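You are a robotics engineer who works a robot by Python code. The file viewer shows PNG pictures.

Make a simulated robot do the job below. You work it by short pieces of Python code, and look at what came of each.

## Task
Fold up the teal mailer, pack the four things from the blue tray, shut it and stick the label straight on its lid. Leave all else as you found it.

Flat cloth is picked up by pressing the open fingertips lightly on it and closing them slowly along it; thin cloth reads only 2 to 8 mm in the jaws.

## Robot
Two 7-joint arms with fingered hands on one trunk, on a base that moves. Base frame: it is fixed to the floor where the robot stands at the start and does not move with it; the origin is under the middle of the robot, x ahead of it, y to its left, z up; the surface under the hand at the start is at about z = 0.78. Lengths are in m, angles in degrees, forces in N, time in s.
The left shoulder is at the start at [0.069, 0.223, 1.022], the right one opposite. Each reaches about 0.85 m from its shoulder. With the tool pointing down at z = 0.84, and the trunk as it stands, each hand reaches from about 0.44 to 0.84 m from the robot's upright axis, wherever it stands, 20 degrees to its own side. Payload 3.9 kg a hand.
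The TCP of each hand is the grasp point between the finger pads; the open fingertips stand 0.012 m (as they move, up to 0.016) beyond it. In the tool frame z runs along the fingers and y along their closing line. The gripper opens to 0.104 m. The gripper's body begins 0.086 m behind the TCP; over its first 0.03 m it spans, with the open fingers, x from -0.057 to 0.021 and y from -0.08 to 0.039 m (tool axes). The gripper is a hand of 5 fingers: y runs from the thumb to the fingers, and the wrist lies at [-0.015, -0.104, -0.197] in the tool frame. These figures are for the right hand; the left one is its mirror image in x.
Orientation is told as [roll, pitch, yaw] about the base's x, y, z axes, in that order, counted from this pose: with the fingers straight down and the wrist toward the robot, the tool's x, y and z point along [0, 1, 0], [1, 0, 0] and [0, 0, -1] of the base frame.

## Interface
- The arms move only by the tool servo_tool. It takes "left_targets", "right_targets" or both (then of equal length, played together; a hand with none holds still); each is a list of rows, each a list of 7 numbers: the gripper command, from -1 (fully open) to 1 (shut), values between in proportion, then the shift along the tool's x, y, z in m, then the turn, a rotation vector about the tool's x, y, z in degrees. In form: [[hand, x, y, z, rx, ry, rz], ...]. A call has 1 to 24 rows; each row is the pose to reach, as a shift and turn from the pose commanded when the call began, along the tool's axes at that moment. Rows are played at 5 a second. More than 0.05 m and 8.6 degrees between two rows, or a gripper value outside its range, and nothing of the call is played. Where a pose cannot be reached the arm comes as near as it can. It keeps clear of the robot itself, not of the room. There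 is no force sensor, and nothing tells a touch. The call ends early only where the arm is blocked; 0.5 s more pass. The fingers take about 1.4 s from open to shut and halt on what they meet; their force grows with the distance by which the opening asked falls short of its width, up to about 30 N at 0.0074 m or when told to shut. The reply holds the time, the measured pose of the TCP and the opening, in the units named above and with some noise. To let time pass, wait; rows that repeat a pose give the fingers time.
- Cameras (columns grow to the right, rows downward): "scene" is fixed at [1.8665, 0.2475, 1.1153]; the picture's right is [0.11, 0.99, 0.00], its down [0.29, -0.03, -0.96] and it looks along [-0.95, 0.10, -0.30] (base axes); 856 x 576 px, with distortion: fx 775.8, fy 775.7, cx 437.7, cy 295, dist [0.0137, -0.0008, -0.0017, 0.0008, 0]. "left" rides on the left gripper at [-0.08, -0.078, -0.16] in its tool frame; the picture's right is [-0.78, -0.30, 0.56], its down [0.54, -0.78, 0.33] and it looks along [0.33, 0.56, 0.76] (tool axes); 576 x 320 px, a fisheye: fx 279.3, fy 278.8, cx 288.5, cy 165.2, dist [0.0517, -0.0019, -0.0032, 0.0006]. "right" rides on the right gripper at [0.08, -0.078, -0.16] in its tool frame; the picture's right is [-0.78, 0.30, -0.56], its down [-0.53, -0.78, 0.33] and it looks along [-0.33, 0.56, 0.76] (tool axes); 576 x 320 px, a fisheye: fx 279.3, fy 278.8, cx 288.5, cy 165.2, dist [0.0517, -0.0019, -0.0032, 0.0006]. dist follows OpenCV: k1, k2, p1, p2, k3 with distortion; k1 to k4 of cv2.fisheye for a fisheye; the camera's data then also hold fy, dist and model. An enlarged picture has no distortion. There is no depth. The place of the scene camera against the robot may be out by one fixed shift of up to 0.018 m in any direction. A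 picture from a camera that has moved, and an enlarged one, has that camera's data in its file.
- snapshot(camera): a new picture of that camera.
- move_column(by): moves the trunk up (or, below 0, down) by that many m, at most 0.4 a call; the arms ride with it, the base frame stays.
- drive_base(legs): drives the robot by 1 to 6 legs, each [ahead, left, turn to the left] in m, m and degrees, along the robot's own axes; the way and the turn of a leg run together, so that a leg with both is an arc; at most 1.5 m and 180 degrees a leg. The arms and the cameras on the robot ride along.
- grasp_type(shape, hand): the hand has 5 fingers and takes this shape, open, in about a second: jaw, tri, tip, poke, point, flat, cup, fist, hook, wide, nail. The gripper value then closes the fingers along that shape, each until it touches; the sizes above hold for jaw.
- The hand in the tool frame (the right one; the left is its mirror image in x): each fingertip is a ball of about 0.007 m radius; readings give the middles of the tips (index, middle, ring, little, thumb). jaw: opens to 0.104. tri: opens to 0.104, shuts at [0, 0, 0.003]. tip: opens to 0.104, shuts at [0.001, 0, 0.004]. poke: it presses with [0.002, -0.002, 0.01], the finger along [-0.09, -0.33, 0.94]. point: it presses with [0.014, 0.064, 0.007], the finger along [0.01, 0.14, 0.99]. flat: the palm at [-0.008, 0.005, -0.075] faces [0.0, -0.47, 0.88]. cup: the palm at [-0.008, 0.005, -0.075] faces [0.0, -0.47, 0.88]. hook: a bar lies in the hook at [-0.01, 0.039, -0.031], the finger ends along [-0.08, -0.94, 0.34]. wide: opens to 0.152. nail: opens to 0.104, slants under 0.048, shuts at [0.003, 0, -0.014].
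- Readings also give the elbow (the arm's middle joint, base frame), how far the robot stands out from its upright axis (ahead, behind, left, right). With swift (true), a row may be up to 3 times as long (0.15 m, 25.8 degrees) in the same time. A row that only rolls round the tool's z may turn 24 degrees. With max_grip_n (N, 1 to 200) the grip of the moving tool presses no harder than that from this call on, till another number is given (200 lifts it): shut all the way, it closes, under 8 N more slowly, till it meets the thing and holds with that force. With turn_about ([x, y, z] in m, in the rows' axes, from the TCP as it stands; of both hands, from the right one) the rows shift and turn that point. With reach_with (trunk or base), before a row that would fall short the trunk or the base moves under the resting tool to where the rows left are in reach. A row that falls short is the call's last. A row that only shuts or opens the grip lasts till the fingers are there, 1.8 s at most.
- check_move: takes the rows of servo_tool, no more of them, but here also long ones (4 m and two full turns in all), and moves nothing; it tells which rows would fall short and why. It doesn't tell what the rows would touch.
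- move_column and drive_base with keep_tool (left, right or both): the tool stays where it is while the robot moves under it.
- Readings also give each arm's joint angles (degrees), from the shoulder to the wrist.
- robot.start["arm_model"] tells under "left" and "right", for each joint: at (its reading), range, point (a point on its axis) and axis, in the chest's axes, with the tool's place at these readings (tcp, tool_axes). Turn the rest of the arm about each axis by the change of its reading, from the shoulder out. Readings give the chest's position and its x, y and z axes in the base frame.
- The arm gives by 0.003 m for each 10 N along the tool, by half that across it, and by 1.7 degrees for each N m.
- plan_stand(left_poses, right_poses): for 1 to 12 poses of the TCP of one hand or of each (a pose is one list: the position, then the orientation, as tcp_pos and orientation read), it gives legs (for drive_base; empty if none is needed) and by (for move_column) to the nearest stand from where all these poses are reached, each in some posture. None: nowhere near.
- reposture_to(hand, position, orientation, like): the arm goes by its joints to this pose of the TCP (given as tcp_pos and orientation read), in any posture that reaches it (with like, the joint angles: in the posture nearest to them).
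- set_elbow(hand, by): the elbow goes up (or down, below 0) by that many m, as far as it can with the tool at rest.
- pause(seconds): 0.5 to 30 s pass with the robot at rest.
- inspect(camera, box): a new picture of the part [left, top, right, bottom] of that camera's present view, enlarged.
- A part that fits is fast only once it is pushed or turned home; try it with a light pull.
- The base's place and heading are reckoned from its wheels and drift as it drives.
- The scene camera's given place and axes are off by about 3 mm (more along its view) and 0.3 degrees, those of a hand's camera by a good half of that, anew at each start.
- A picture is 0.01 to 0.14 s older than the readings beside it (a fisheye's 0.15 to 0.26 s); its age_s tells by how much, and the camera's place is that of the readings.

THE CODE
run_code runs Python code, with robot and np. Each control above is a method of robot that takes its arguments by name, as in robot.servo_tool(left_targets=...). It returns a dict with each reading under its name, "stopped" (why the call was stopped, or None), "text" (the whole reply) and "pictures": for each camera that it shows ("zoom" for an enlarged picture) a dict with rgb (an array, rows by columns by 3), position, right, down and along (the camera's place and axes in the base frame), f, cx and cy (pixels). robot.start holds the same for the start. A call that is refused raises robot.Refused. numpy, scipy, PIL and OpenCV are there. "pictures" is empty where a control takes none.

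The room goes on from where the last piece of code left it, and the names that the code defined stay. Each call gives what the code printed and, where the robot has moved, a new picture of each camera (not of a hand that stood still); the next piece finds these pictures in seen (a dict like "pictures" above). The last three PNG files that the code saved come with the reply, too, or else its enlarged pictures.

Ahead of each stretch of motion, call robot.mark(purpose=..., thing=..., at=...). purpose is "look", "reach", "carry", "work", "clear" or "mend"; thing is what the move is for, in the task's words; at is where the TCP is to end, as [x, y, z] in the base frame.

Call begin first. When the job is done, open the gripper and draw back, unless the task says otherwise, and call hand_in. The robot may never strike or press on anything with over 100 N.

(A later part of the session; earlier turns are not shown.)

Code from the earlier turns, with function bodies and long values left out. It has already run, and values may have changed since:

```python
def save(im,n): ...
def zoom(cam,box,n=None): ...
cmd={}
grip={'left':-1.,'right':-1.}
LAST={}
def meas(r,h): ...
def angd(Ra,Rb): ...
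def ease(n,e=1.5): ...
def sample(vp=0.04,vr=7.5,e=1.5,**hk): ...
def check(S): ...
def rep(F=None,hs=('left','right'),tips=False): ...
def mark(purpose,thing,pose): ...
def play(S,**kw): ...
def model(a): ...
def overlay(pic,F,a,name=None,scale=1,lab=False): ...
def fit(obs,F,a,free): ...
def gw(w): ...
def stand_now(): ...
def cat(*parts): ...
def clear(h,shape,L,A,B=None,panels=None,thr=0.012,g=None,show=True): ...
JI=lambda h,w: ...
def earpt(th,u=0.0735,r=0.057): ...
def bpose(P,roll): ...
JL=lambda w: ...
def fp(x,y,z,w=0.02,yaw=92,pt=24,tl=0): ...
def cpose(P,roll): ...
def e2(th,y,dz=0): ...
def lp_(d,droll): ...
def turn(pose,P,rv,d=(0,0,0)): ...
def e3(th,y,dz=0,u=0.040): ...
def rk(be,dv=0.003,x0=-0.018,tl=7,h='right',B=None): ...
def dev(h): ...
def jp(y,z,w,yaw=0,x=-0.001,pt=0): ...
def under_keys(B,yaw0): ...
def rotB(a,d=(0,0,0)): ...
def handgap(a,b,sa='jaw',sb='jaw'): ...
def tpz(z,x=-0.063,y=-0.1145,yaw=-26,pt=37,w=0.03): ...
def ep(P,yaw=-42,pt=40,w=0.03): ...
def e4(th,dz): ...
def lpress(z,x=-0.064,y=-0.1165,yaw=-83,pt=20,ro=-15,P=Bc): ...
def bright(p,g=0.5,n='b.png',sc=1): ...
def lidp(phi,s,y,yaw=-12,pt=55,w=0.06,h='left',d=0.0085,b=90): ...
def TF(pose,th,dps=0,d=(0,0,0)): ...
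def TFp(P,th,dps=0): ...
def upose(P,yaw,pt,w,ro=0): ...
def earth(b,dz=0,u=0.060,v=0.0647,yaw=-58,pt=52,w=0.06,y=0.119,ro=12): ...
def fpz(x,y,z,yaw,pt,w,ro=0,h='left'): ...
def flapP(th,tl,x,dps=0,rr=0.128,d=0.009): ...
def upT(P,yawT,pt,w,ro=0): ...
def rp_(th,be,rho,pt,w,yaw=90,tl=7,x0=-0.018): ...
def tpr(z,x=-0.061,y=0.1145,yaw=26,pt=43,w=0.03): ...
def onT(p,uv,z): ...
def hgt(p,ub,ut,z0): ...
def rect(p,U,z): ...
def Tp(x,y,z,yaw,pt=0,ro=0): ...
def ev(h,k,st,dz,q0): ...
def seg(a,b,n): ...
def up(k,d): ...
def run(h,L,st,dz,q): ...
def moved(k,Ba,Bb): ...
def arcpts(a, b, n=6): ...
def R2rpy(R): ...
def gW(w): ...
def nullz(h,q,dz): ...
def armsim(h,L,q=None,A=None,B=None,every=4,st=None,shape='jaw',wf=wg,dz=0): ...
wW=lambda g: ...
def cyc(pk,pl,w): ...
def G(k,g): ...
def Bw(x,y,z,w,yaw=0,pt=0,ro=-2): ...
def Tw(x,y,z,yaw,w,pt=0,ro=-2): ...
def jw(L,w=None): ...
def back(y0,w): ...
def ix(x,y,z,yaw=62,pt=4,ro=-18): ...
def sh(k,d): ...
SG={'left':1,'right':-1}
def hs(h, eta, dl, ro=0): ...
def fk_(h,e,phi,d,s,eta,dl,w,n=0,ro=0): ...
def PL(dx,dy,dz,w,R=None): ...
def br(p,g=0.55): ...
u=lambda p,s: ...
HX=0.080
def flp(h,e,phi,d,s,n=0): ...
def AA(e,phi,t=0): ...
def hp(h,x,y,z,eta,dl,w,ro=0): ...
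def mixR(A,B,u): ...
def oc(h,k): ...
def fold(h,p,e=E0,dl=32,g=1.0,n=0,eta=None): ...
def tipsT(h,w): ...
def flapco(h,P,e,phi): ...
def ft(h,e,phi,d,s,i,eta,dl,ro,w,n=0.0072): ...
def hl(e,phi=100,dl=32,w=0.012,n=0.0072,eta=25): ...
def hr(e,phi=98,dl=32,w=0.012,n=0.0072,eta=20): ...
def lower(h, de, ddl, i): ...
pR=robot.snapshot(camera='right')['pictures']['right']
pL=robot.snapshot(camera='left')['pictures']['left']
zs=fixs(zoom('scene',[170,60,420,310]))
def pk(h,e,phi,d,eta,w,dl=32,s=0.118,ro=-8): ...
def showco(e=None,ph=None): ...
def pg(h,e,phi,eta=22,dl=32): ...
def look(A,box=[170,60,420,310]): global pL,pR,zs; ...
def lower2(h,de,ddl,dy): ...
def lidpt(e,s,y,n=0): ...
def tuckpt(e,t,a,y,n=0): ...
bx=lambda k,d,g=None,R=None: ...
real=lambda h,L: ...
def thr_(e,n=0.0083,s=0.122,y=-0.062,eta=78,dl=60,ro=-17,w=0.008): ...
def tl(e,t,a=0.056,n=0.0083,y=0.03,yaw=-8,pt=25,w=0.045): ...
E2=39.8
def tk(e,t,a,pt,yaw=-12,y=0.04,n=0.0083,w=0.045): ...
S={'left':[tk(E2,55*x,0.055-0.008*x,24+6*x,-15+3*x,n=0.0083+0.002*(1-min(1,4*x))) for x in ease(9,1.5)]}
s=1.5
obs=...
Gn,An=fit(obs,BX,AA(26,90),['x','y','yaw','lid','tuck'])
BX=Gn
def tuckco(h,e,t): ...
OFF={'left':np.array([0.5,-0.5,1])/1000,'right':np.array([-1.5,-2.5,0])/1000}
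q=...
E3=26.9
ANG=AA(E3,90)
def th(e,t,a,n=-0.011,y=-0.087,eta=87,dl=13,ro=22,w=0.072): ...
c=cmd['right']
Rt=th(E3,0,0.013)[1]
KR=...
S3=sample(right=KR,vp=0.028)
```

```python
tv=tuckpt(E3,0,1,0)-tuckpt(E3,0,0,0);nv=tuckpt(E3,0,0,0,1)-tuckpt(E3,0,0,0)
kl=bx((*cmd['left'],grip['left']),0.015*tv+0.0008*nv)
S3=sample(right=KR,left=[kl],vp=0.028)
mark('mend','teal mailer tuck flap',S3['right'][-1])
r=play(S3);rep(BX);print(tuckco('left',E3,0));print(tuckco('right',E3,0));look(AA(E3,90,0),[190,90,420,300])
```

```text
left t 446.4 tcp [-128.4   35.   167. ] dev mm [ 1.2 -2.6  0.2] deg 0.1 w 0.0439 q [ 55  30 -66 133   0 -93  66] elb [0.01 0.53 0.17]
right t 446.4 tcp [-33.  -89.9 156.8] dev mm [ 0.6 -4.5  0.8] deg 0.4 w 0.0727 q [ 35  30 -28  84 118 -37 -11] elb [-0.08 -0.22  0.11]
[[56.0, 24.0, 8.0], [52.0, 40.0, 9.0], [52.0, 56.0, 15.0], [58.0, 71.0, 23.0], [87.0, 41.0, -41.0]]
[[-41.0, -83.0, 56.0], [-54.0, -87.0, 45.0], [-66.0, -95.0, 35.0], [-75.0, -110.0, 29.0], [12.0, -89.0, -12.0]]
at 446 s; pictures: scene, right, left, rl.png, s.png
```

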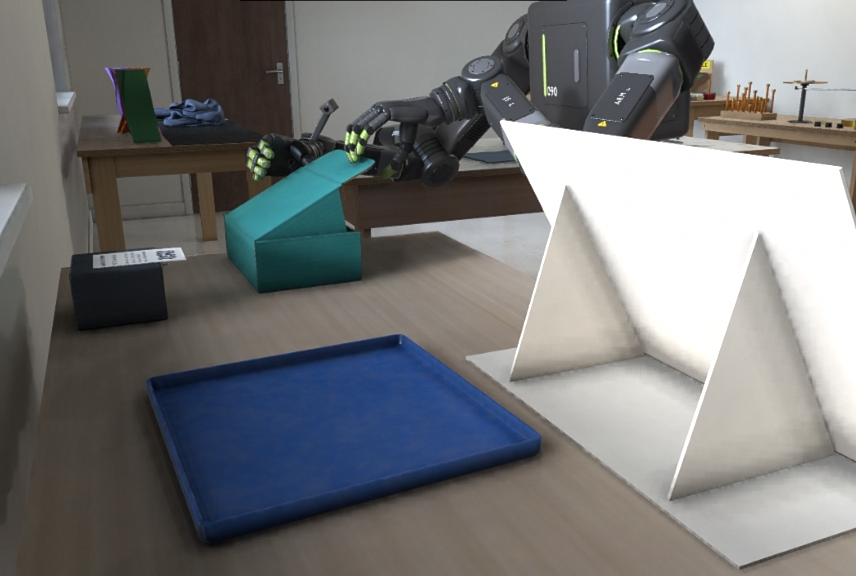

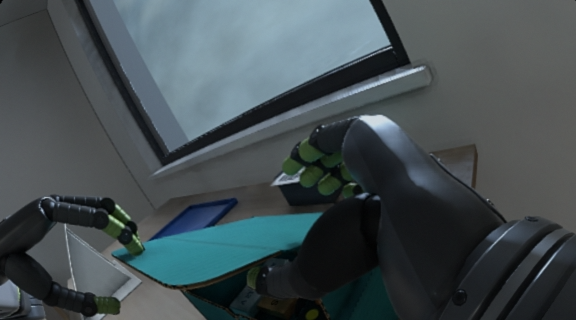

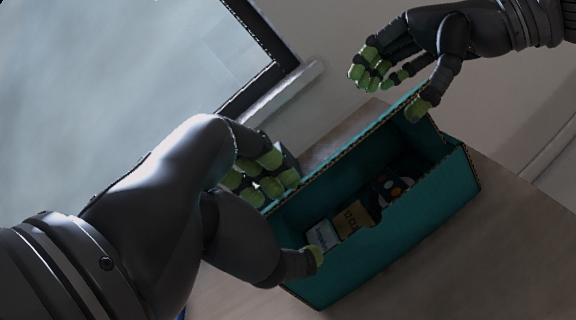

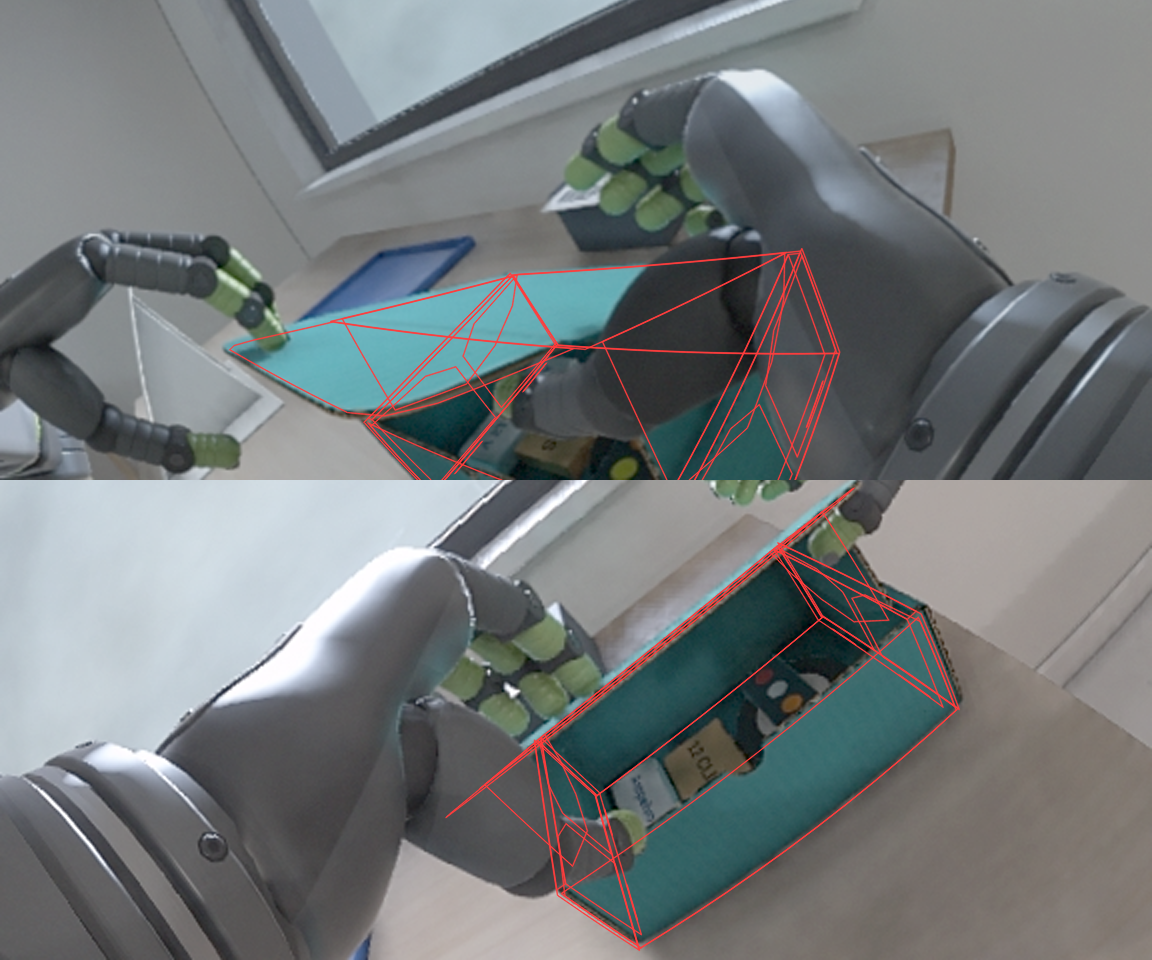

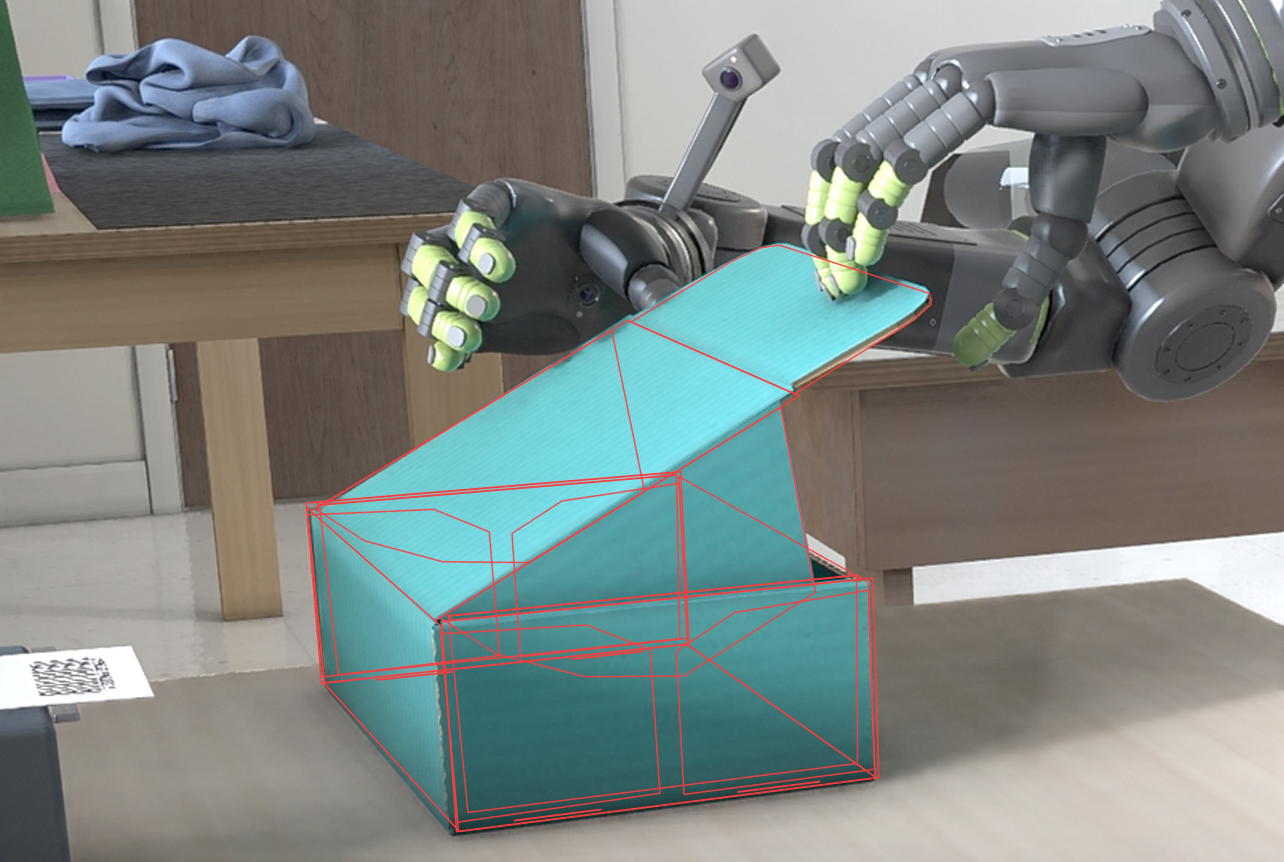

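```python
OFF={'left':np.array([0.8,-1.5,0.5])/1000,'right':dev('right')/1000}
YL=-0.069
def stroke(x,T1=72,E1=37):
    e=E3+(E1-E3)*x;t=T1*x
    return e,t,tk(e,t,0.053-0.006*x,30+7*x,yaw=-14,y=YL,n=0.0088),th(e,t,0.012+0.009*x,n=-0.0105-0.002*x)
k0=tk(E3,0,0.053,30,yaw=-14,y=YL,n=0.0115)
S4=sample(left=[k0]);check(S4);q=armsim('left',S4['left'])
xs=ease(12,1.5);S5={'left':[stroke(x)[2] for x in xs],'right':[stroke(x)[3] for x in xs]}
armsim('left',S5['left'],q=q)
for x in (0,0.5,1):
    e,t,a,b=stroke(x);print(e,t,handgap(a,b));clear('left','jaw',real('left',[a]),AA(e,90,t),thr=0.012);clear('right','jaw',real('right',[b]),AA(e,90,t),thr=0.012)
a=tk(33,106,0.046,42,yaw=-14,y=YL);print(handgap(a,th(37,72,0.021,y=-0.125)));armsim('left',[a],q=q)
```

```text
check(4 rows): every row is in reach
   0 [ 56  27 -67 132  -1 -94  66] m12 elb [0.02 0.51 0.17] wr [0.02 0.23 0.29] sign113 box166
   3 [ 58  11 -71 120  -5 -96  66] m18 elb [0.04 0.42 0.17] wr [0.02 0.14 0.29] sign179 box134
 => left rows 4 margin 12 err 0.000 sign 113 box 134 table 107 jump 6
   0 [ 58  11 -71 120  -6 -96  66] m18 elb [0.04 0.42 0.16] wr [0.02 0.14 0.28] sign178 box136
   4 [ 55  12 -73 120 -11 -94  67] m21 elb [0.03 0.43 0.15] wr [0.02 0.14 0.26] sign175 box141
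   8 [ 52  13 -74 118 -16 -89  67] m25 elb [0.02 0.43 0.14] wr [0.02 0.15 0.24] sign171 box141
   11 [ 51  13 -73 116 -19 -86  68] m27 elb [0.01 0.43 0.13] wr [0.02 0.15 0.23] sign170 box140
 => left rows 12 margin 18 err 0.000 sign 170 box 136 table 74 jump 1
26.9 0 (31, 'fing', 'thumb')
  0 ['tuck-fing -1']
  0 ['lid-thumb 8', 'tuck-thumb -1']
31.95 36.0 (27, 'fing', 'thumb')
  0 ['tuck-fing 1']
  0 ['lid-thumb 12', 'tuck-thumb -2']
37.0 72 (22, 'fing', 'thumb')
  0 ['tuck-fing 1']
  0 ['tuck-thumb -2', 'dr-thumb 6']
(34, 'fing', 'thumb')
   0 [ 51  16 -80 111 -27 -80  77] m33 elb [0.01 0.45 0.14] wr [0.03 0.15 0.18] sign159 box133
 => left rows 1 margin 33 err 0.000 sign 159 box 133 table 75 jump 21
at 446 s; pictures: scene
```

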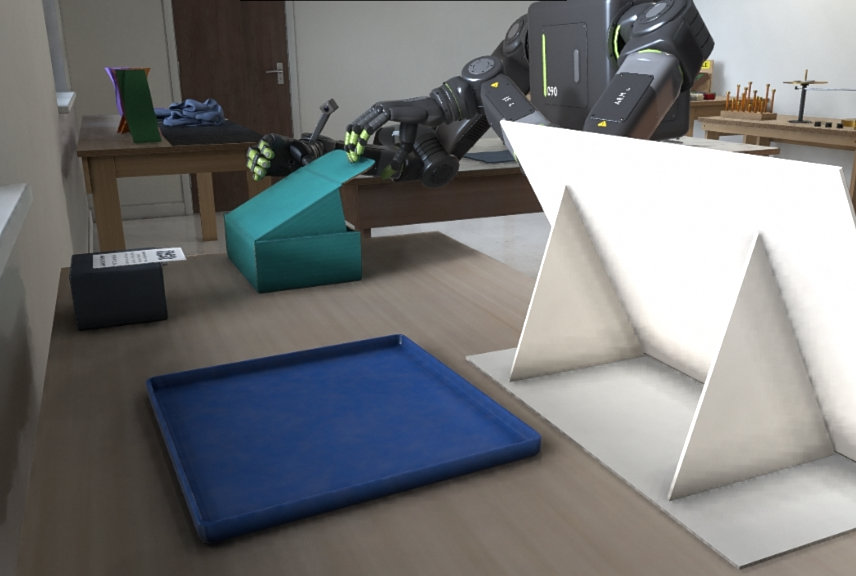

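```python
S4=sample(left=[bx((*cmd['left'],grip['left']),0.003*nv+[0,-0.02,0]),k0],vp=0.03)
xs=[0.55*x for x in ease(8,1.5)]
S={'left':S4['left']+[stroke(x)[2] for x in xs],'right':[(*cmd['right'],grip['right'])]*len(S4['left'])+[stroke(x)[3] for x in xs]}
mark('work','teal mailer tuck flap',S['left'][-1])
r=play(S);rep(BX);e,t=stroke(0.55)[:2];print(e,t,tuckco('left',e,t));print(tuckco('right',e,t));look(AA(e,90,t),[190,90,420,300])
```

```text
left t 449.5 tcp [-127.5  -74.1  151.5] dev mm [ 2.3 -2.4  3.7] deg 0.7 w 0.0455 q [ 57  12 -76 119 -12 -93  70] elb [0.03 0.43 0.16]
right t 449.5 tcp [-27.7 -87.1 158. ] dev mm [-1.7 -3.8 -2.7] deg 0.5 w 0.0723 q [ 36  29 -29  83 120 -36 -12] elb [-0.07 -0.22  0.11]
32.455 39.6 [[52.0, -87.0, 14.0], [47.0, -70.0, 13.0], [45.0, -54.0, 16.0], [45.0, -38.0, 26.0], [103.0, -68.0, -15.0]]
[[-62.0, -80.0, 13.0], [-66.0, -84.0, -4.0], [-71.0, -92.0, -19.0], [-75.0, -107.0, -29.0], [21.0, -87.0, -19.0]]
at 450 s; pictures: scene, right, left, rl.png, s.png
```

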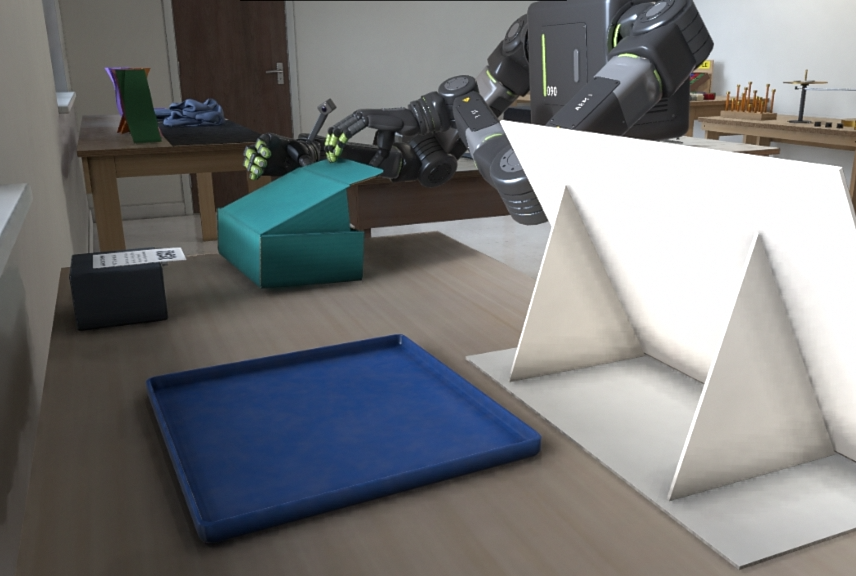

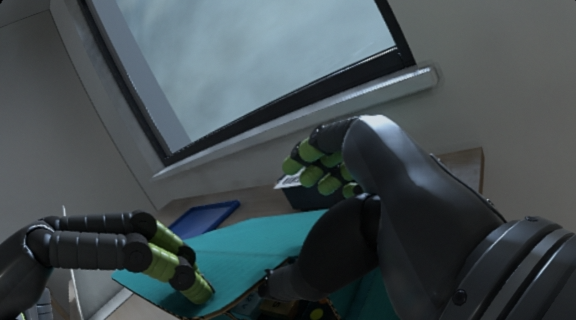

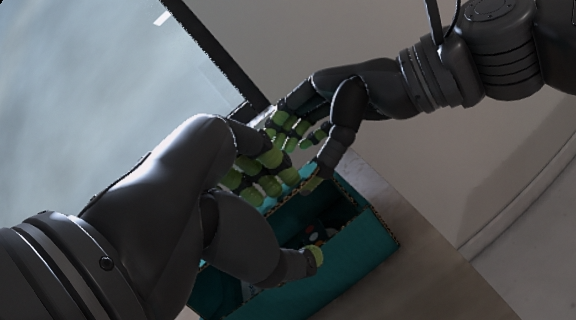

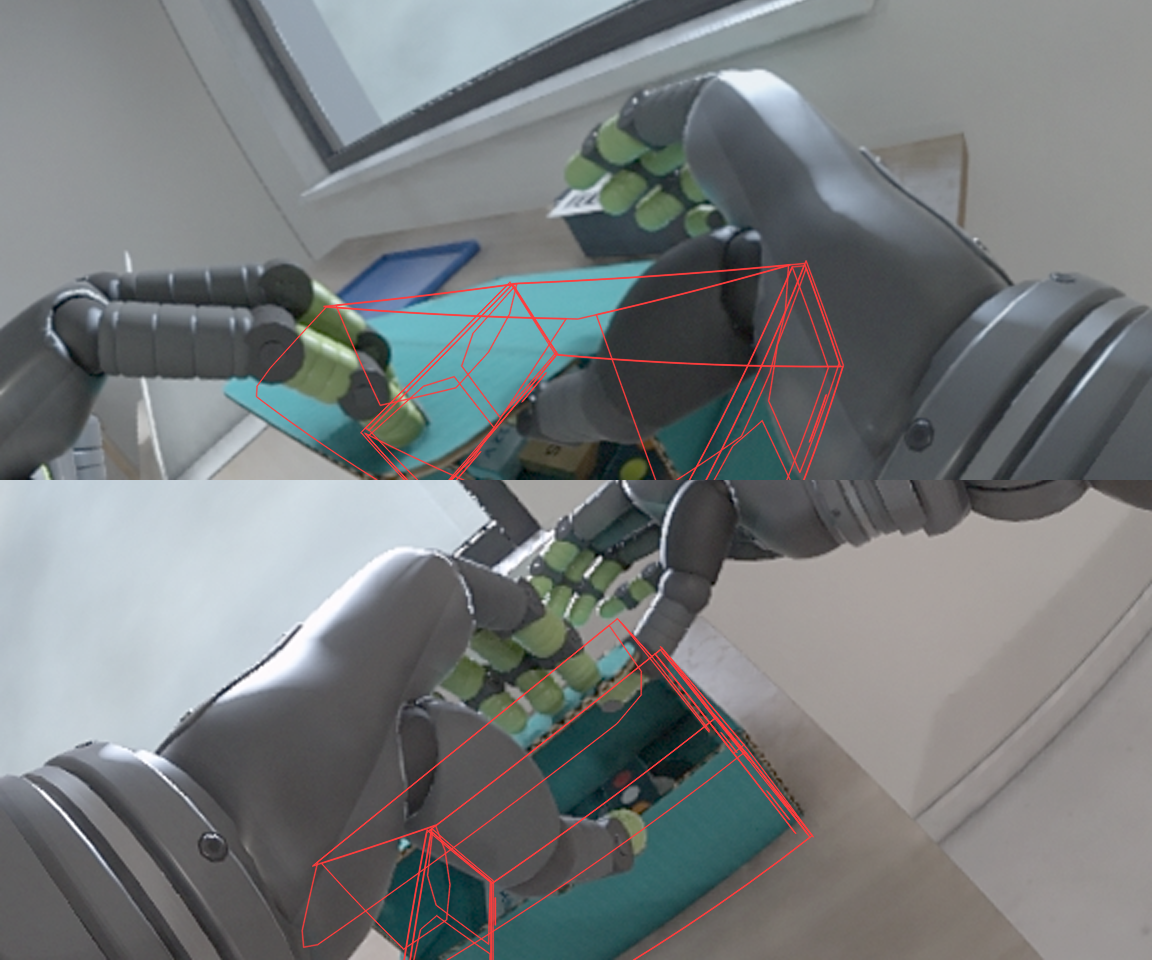

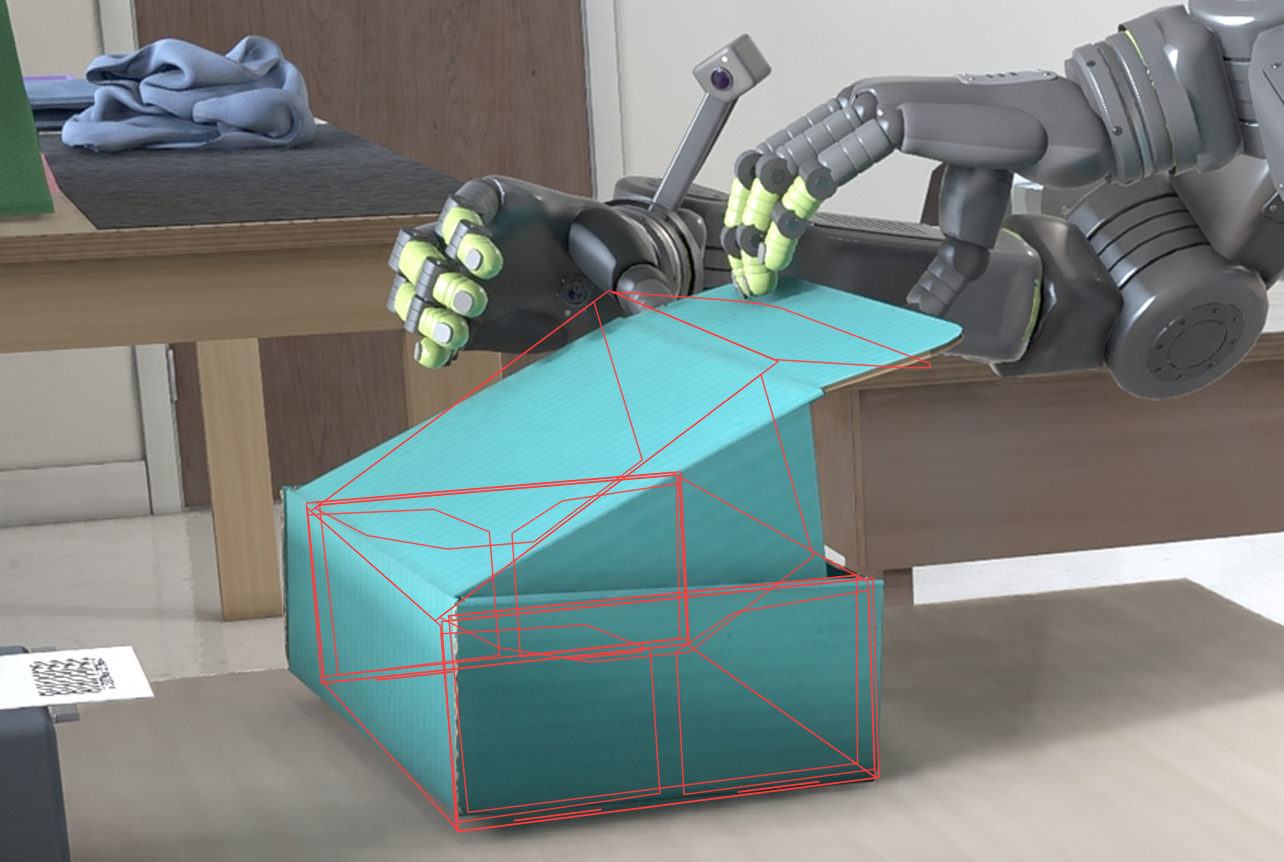

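```python
s=1.5
obs=[(zs,u((459,815),s),'sl',0),(zs,u((458,603),s),'sl',1),(zs,u((882,583),s),'sl',2),(zs,u((877,775),s),'sl',3),(zs,u((282,488),s),'sr',2),(zs,u((288,668),s),'sr',3),(zs,u((823,393),s),'lid',2),(zs,u((905,368),s),'tuck',(6,7)),(zs,u((860,298),s),'tuck',(3,4)),(zs,u((450,402),s),'lid',(0,1)),(pL,u((800,502),2),'sr',0)]
Gn,An=fit(obs,BX,AA(28,90,9),['x','y','yaw','lid','tuck','pitch','roll','z'])
overlay(br(zs,0.7),Gn,An,'s.png',1.5);a=overlay(br(pR),Gn,An,None,2);b=overlay(br(pL),Gn,An,None,2);save(np.vstack([a[160:],b[160:]]),'rl.png')
M=model(An)
def panco(h,F,M,pn):
    V=M[pn];ex=V[1]-V[0];ex/=np.linalg.norm(ex);ey=V[-1]-V[0];ey/=np.linalg.norm(ey);o=(V[0]+V[-1])/2;n=np.cross(ey,ex)
    p,R=meas(LAST,h);P=F.l(p+np.array(LAST[h+'_fingertips'])@R.T)-o
    return (np.c_[P@ex,P@ey,P@n]*1000).round(0).tolist()
print('left on tuck',panco('left',Gn,M,'tuck'));print('right on tuck',panco('right',Gn,M,'tuck'));print('right on lid',panco('right',Gn,M,'lid'));print(M['base'].round(3))
```

```text
fit {'x': 7.8, 'y': 5.2, 'yaw': 3.6, 'lid': 1.3, 'tuck': 1.2, 'pitch': -3.3, 'roll': -0.5, 'z': 4.7} -> {'lid': 64.2, 'tuck': 10.2, 'pitch': -3.3, 'roll': -0.5, 'z': 0.005} T [0.339  0.1759] 6.4 res [ 0.7  0.3  0.5 -0.1  0.3 -1.2 -0.   1.7  0.7 -1.4  0.  -0.  -1.   0.8
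  2.   1.2  1.5 -0.6 -1. ]
left on tuck [[54.0, -86.0, 6.0], [48.0, -70.0, 8.0], [46.0, -54.0, 12.0], [49.0, -38.0, 21.0], [91.0, -64.0, -38.0]]
right on tuck [[-54.0, -87.0, 45.0], [-63.0, -91.0, 31.0], [-73.0, -99.0, 19.0], [-79.0, -115.0, 10.0], [14.0, -89.0, -14.0]]
right on lid [[109.0, -87.0, 54.0], [97.0, -91.0, 42.0], [86.0, -99.0, 31.0], [78.0, -115.0, 24.0], [165.0, -89.0, -16.0]]
[[-0.079 -0.118  0.002]
 [ 0.079 -0.118  0.012]
 [ 0.079  0.118  0.01 ]
 [-0.079  0.118  0.   ]]
at 450 s; pictures: s.png, rl.png
```

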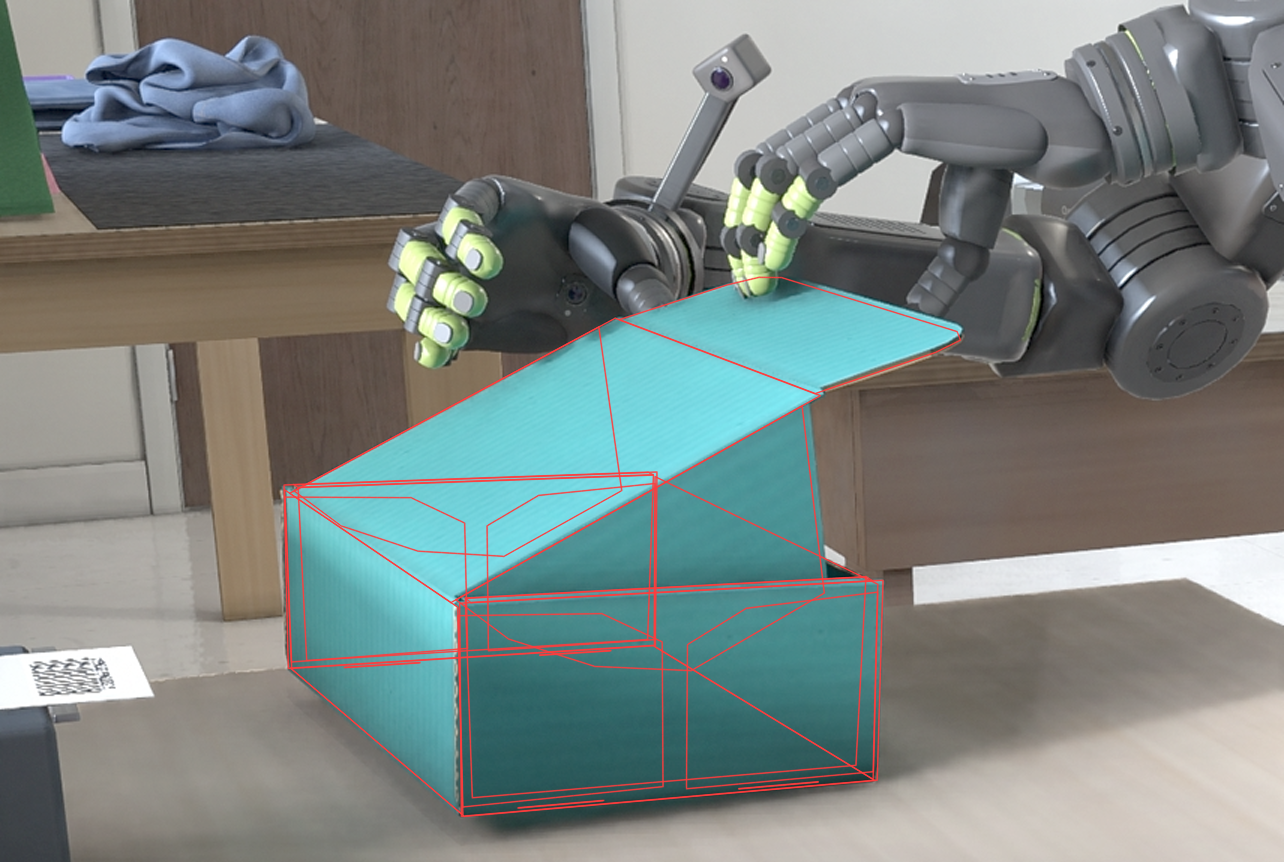

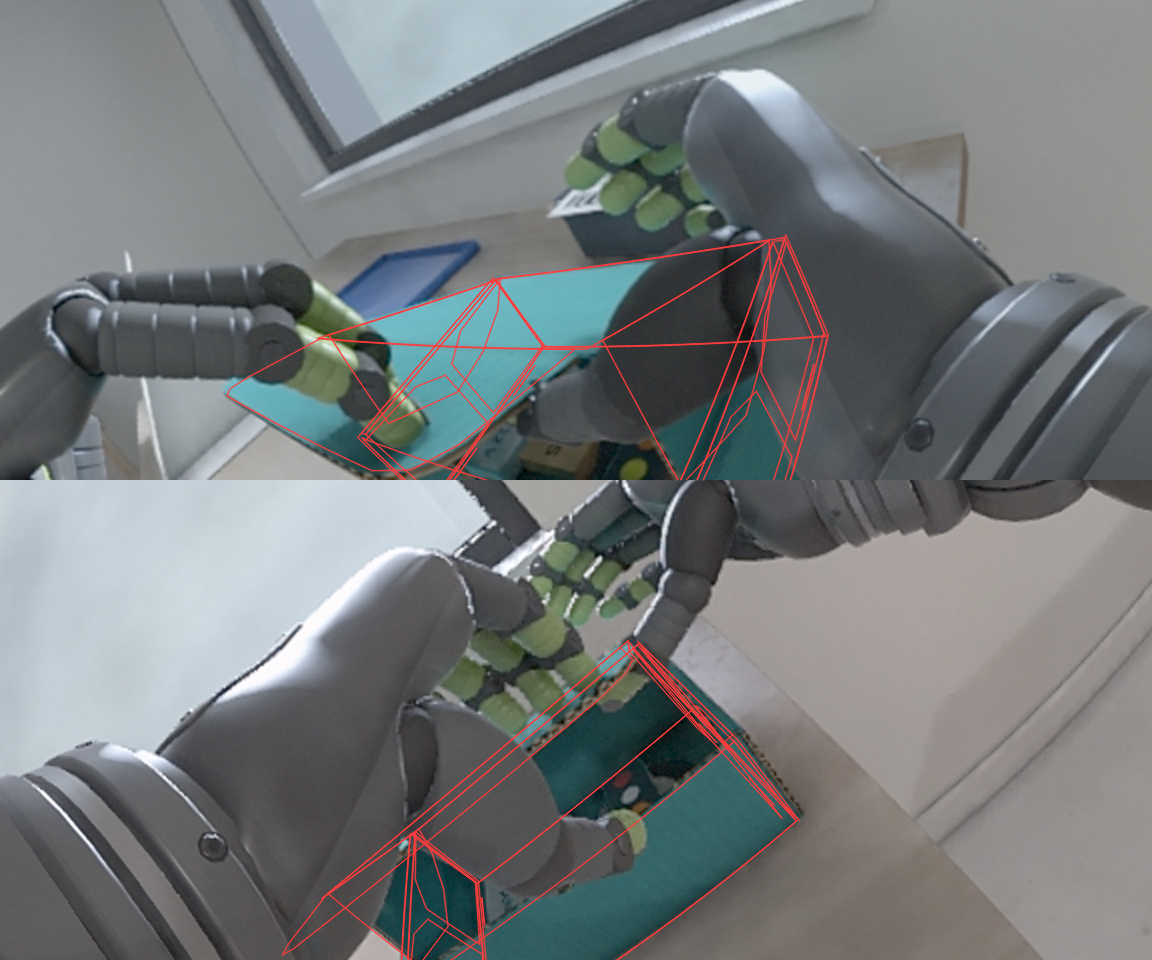

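```python
from scipy.optimize import brentq
Cc_=M['lid'][1];e0=np.degrees(np.arcsin((Cc_[2]-0.0762)/0.154));dx=Cc_[0]-(HX-0.154*np.cos(np.radians(e0)))
tabs=np.degrees(np.arctan2(M['tuck'][1][2]-M['tuck'][0][2],-(M['tuck'][1][0]-M['tuck'][0][0])));t0=e0-tabs
BX=Gn.sub(dx,0,0);ANG=dict(An,pitch=0,roll=0,z=0);print(e0,t0,dx)
OFF={h:dev(h)/1000 for h in SG};print(OFF,tuckco('left',e0,t0),tuckco('right',e0,t0))
def th3(e,t,a,n=-0.014,y=-0.088,eta=79,dl=13,w=0.072,gap=0.0072):
    nn=lidpt(e,0,0,1)-lidpt(e,0,0,0);F=tipsT('right',w);F[3]=[-0.043,w/2+0.007,-0.016]
    def f(ro):
        R=hs('right',eta,dl,ro);P=tuckpt(e,t,a,y,n)+(F[:4]-F[4])@R.T;return ((P-lidpt(e,0,0))@nn).min()-gap
    ro=brentq(f,-25,45);return th(e,t,a,n,y,eta,dl,ro,w),ro
print(LAST['right_fingertips'])
def st2(t):
    x=(t-t0)/(72-t0);e=e0+(35-e0)*x
    return e,t,tk(e,t,0.048-0.002*x,34+4*x,yaw=-17.5,y=-0.07,n=0.008),*th3(e,t,0.014+0.007*x)
for t in (t0,45,72):
    e,t,a,b,ro=st2(t);print(e,t,ro,handgap(a,b),((a[0]-cmd['left'][0])@BX.R*1000).round(1),angd(a[1],cmd['left'][1]),((b[0]-cmd['right'][0])@BX.R*1000).round(1));clear('right','jaw',real('right',[b]),AA(e,90,t),thr=0.008)
    print('   ',(BX.l(b[0]+BX.R@OFF['right']+tipsT('right',0.072)@b[1].T)*1000).round().tolist())
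```

```text
27.617996849889327 14.369153803367128 -0.009234583813636885
{'left': array([ 0.00214839, -0.00250029,  0.00371807]), 'right': array([-0.00190089, -0.00364691, -0.00265648])} [[54.0, -85.0, 6.0], [48.0, -69.0, 8.0], [46.0, -52.0, 11.0], [49.0, -37.0, 21.0], [91.0, -63.0, -38.0]] [[-54.0, -86.0, 45.0], [-63.0, -90.0, 31.0], [-73.0, -98.0, 19.0], [-79.0, -114.0, 10.0], [14.0, -87.0, -14.0]]
[[0.0064, 0.0431, 0.0036], [-0.0107, 0.0429, 0.0037], [-0.0281, 0.0438, -0.0002], [-0.0421, 0.0438, -0.0129], [-0.0035, -0.0456, 0.0026]]
27.617996849889327 14.369153803367128 12.709375797643624 (25, 'fing', 'thumb') [ 0.6 -1.8  1.7] 0.17183364129830697 [ -0.2  -6.3 -11. ]
  0 ['tuck-thumb 2']
    [[9.0, -98.0, 161.0], [12.0, -101.0, 145.0], [15.0, -110.0, 130.0], [16.0, -126.0, 119.0], [-73.0, -88.0, 137.0]]
31.541538113583464 45 12.448336029395845 (26, 'fing', 'thumb') [  3.6  -1.9 -12. ] 2.2775465161684942 [ 7.9 -6.4 -9.4]
  0 ['tuck-thumb -1']
    [[17.0, -98.0, 163.0], [20.0, -101.0, 146.0], [23.0, -110.0, 131.0], [24.0, -126.0, 120.0], [-65.0, -88.0, 139.0]]
35.0 72 10.457161019116755 (26, 'fing', 'thumb') [ 15.1  -2.1 -23.3] 4.150846146508176 [18.8 -6.8 -9.1]
  0 ['tuck-thumb -3', 'dr-thumb 7']
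    [[28.0, -99.0, 162.0], [31.0, -102.0, 145.0], [34.0, -110.0, 130.0], [34.0, -127.0, 119.0], [-54.0, -88.0, 141.0]]
at 450 s; pictures: none, as the robot has not moved
```

```python
def st2(t):
    x=(t-t0)/(72-t0);e=e0+(35-e0)*x
    return e,t,tk(e,t,0.048-0.002*x,34+4*x,yaw=-17.5,y=-0.069,n=0.008),*th3(e,t,0.014+0.008*x,n=-0.014+0.003*x,eta=95,y=-0.086)
q=np.array(LAST['right_joint angles'])
for t in (t0,45,72):
    e,t,a,b,ro=st2(t);print(e,t,ro,handgap(a,b),angd(b[1],cmd['right'][1]),((b[0]-cmd['right'][0])@BX.R*1000).round(1));clear('right','jaw',real('right',[b]),AA(e,90,t),thr=0.008)
    print('   ',(BX.l(b[0]+BX.R@OFF['right']+tipsT('right',0.072)@b[1].T)*1000).round().tolist(),ev('right',b,stand_now(),0,q)[0].round())
print(tuckco('right',e0,t0)[4],BX.l(meas(LAST,'right')[0]+meas(LAST,'right')[1]@np.array(LAST['right_fingertips'][4])))
```

```text
27.617996849889327 14.369153803367128 10.425338713562002 (28, 'fing', 'thumb') 14.401453716043813 [  0.9   7.  -12.7]
  0 ['lid-fing -1', 'tuck-thumb 0', 'dr-fing 1']
    [[9.0, -73.0, 158.0], [13.0, -76.0, 141.0], [17.0, -83.0, 126.0], [23.0, -99.0, 115.0], [-73.0, -86.0, 137.0]] [ 44.  28. -34.  74. 119. -47.  -2.]
31.541538113583464 45 9.341512410251173 (27, 'fing', 'thumb') 15.09744673917986 [  8.2   6.8 -10.2]
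  0 ['lid-fing -1', 'tuck-thumb -2', 'dr-fing 1']
    [[17.0, -74.0, 160.0], [20.0, -76.0, 143.0], [24.0, -84.0, 128.0], [29.0, -99.0, 117.0], [-66.0, -86.0, 140.0]] [ 46.  28. -35.  73. 119. -47.  -1.]
35.0 72 7.500182249076191 (25, 'fing', 'thumb') 16.37626615832912 [17.4  6.5 -9.5]
  0 ['lid-fing -1', 'tuck-thumb -3', 'dr-fing 0']
    [[27.0, -74.0, 159.0], [29.0, -77.0, 142.0], [33.0, -84.0, 127.0], [37.0, -100.0, 116.0], [-57.0, -86.0, 143.0]] [ 48.  28. -37.  71. 118. -47.   1.]
[14.0, -87.0, -14.0] [-0.07276028 -0.08748     0.13733116]
at 450 s; pictures: none, as the robot has not moved
```

```python
S=cat(dict(right=[st2(t0)[3]],vr=5))
S['left']=[(*cmd['left'],grip['left'])]*len(S['right'])
for x in ease(7,1.5):
    k=st2(t0+(45-t0)*x);S['left'].append(k[2]);S['right'].append(k[3])
mark('work','teal mailer tuck flap',S['left'][-1])
r=play(S,max_grip_n=200);rep(BX);e,t=st2(45)[:2];print(e,t,tuckco('left',e,t));print(tuckco('right',e,t));look(AA(e,90,t),[190,90,420,300])
```

```text
left t 452.6 tcp [-125.6  -70.7  140.8] dev mm [ 3.6 -1.5  5.1] deg 0.9 w 0.045 q [ 56  13 -78 118 -17 -90  71] elb [0.03 0.44 0.15]
right t 452.6 tcp [-24.  -83.9 148.4] dev mm [-2.1 -4.4 -2.1] deg 0.7 w 0.0584 q [ 45  28 -35  72 120 -48  -2] elb [-0.03 -0.21  0.14]
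31.541538113583464 45 [[50.0, -84.0, 10.0], [44.0, -69.0, 11.0], [41.0, -52.0, 13.0], [40.0, -36.0, 22.0], [102.0, -63.0, -14.0]]
[[-57.0, -74.0, -11.0], [-61.0, -79.0, -29.0], [-67.0, -84.0, -45.0], [-70.0, -99.0, -56.0], [12.0, -88.0, -20.0]]
at 453 s; pictures: scene, right, left, rl.png, s.png
```

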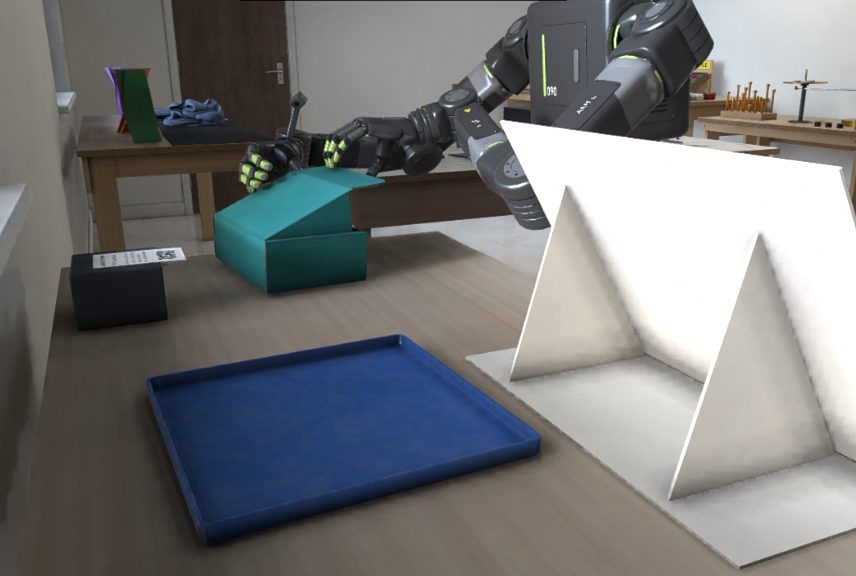

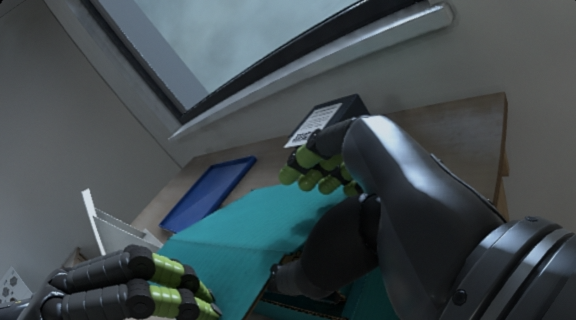

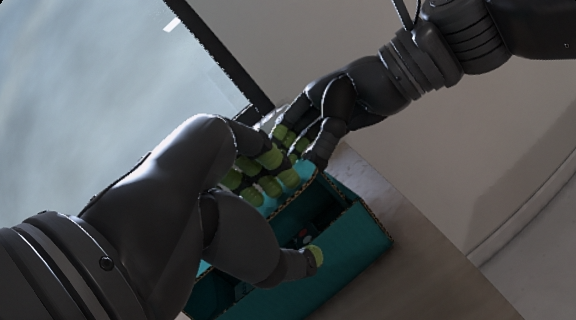

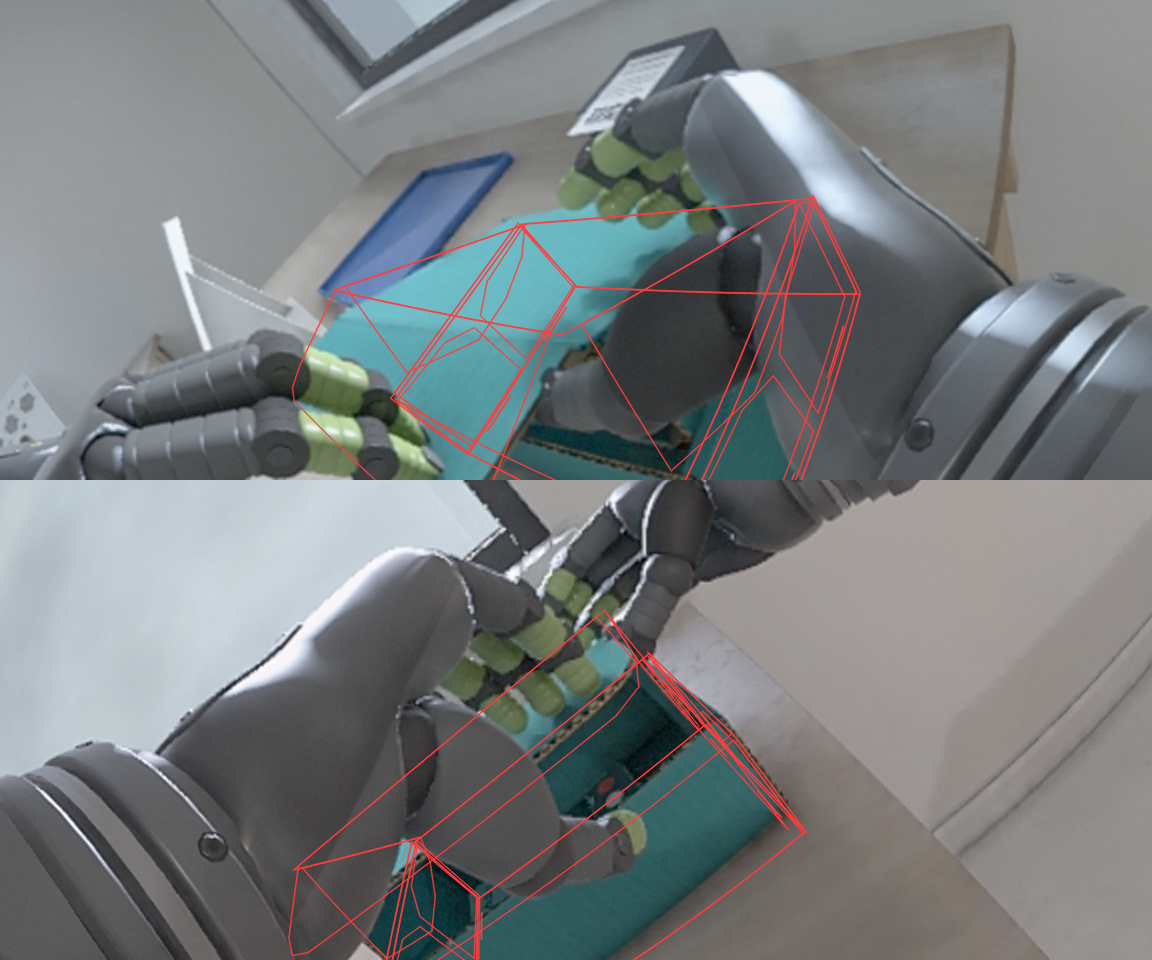

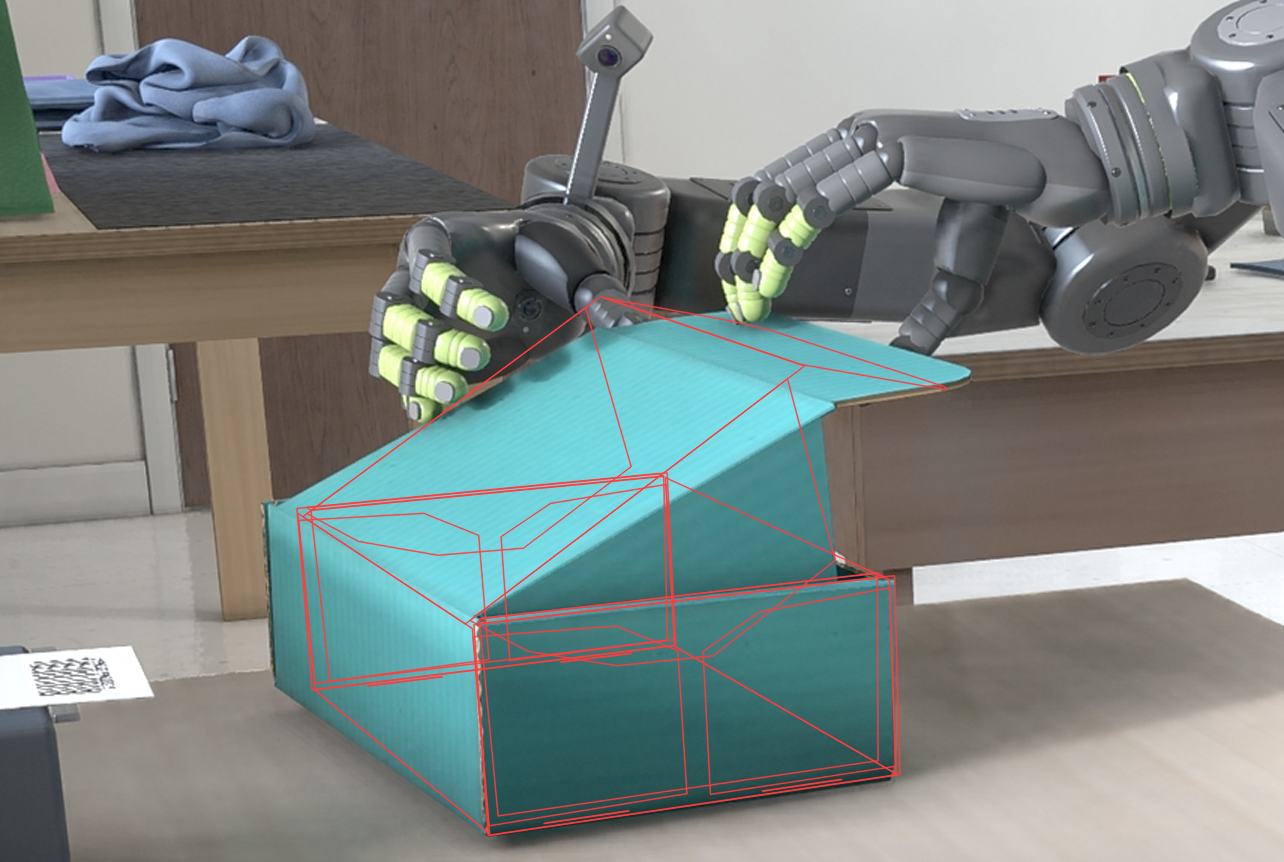

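```python
s=1.5
obs=[(zs,u((487,833),s),'sl',0),(zs,u((481,620),s),'sl',1),(zs,u((894,580),s),'sl',2),(zs,u((893,772),s),'sl',3),(zs,u((264,502),s),'sr',2),(zs,u((274,685),s),'sr',3),(zs,u((834,406),s),'lid',2),(zs,u((915,395),s),'tuck',(6,7)),(zs,u((870,336),s),'tuck',(3,4)),(zs,u((400,440),s),'lid',(0,1)),(pL,u((785,484),2),'sr',0)]
Gn,An=fit(obs,BX,AA(26,90,22),['x','y','yaw','lid','tuck','pitch','roll','z'])
M=model(An)
print('left on tuck',panco('left',Gn,M,'tuck'));print('right on tuck',panco('right',Gn,M,'tuck'));print('right on lid',panco('right',Gn,M,'lid'));print(M['base'].round(3));print(LAST['right_fingertips'],LAST['left_fingertips'])
z1=zoom('left',[255,115,385,245]);z2=zoom('right',[220,200,350,319])
save(np.hstack([overlay(br(z1,0.45),Gn,An),overlay(br(z2,0.5),Gn,An)]),'a.png');save(np.hstack([br(z1,0.45)['rgb'],br(z2,0.5)['rgb']]),'b.png')
```

```text
fit {'x': 10.3, 'y': 4.7, 'yaw': 4.0, 'lid': 2.0, 'tuck': -5.5, 'pitch': -1.2, 'roll': -1.0, 'z': 3.7} -> {'lid': 66.9, 'tuck': 16.5, 'pitch': -1.2, 'roll': -1.0, 'z': 0.004} T [0.3395 0.1807] 10.4 res [ 1.4  0.4  0.5  0.5 -0.5 -1.7 -0.   0.7 -0.9 -1.2 -0.5 -0.7 -0.5  2.1
  2.   1.2 -1.6  1.2  3. ]
left on tuck [[56.0, -83.0, 6.0], [50.0, -68.0, 9.0], [47.0, -52.0, 12.0], [48.0, -36.0, 22.0], [96.0, -59.0, -34.0]]
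right on tuck [[-52.0, -81.0, 22.0], [-62.0, -86.0, 7.0], [-72.0, -92.0, -6.0], [-78.0, -107.0, -16.0], [11.0, -90.0, -10.0]]
right on lid [[111.0, -81.0, 36.0], [97.0, -86.0, 24.0], [83.0, -92.0, 15.0], [75.0, -107.0, 7.0], [161.0, -90.0, -13.0]]
[[-0.079 -0.118  0.005]
 [ 0.079 -0.118  0.009]
 [ 0.079  0.118  0.004]
 [-0.079  0.118  0.001]]
[[0.0062, 0.0328, 0.0042], [-0.0114, 0.0379, 0.0028], [-0.0281, 0.0438, -0.0002], [-0.0416, 0.0458, -0.0132], [-0.0079, -0.0364, 0.002]] [[-0.0057, 0.0293, 0.0044], [0.0106, 0.0311, 0.0034], [0.0273, 0.0304, -0.0004], [0.0418, 0.0317, -0.0116], [0.0004, -0.0311, 0.003]]
at 453 s; pictures: a.png, b.png
```

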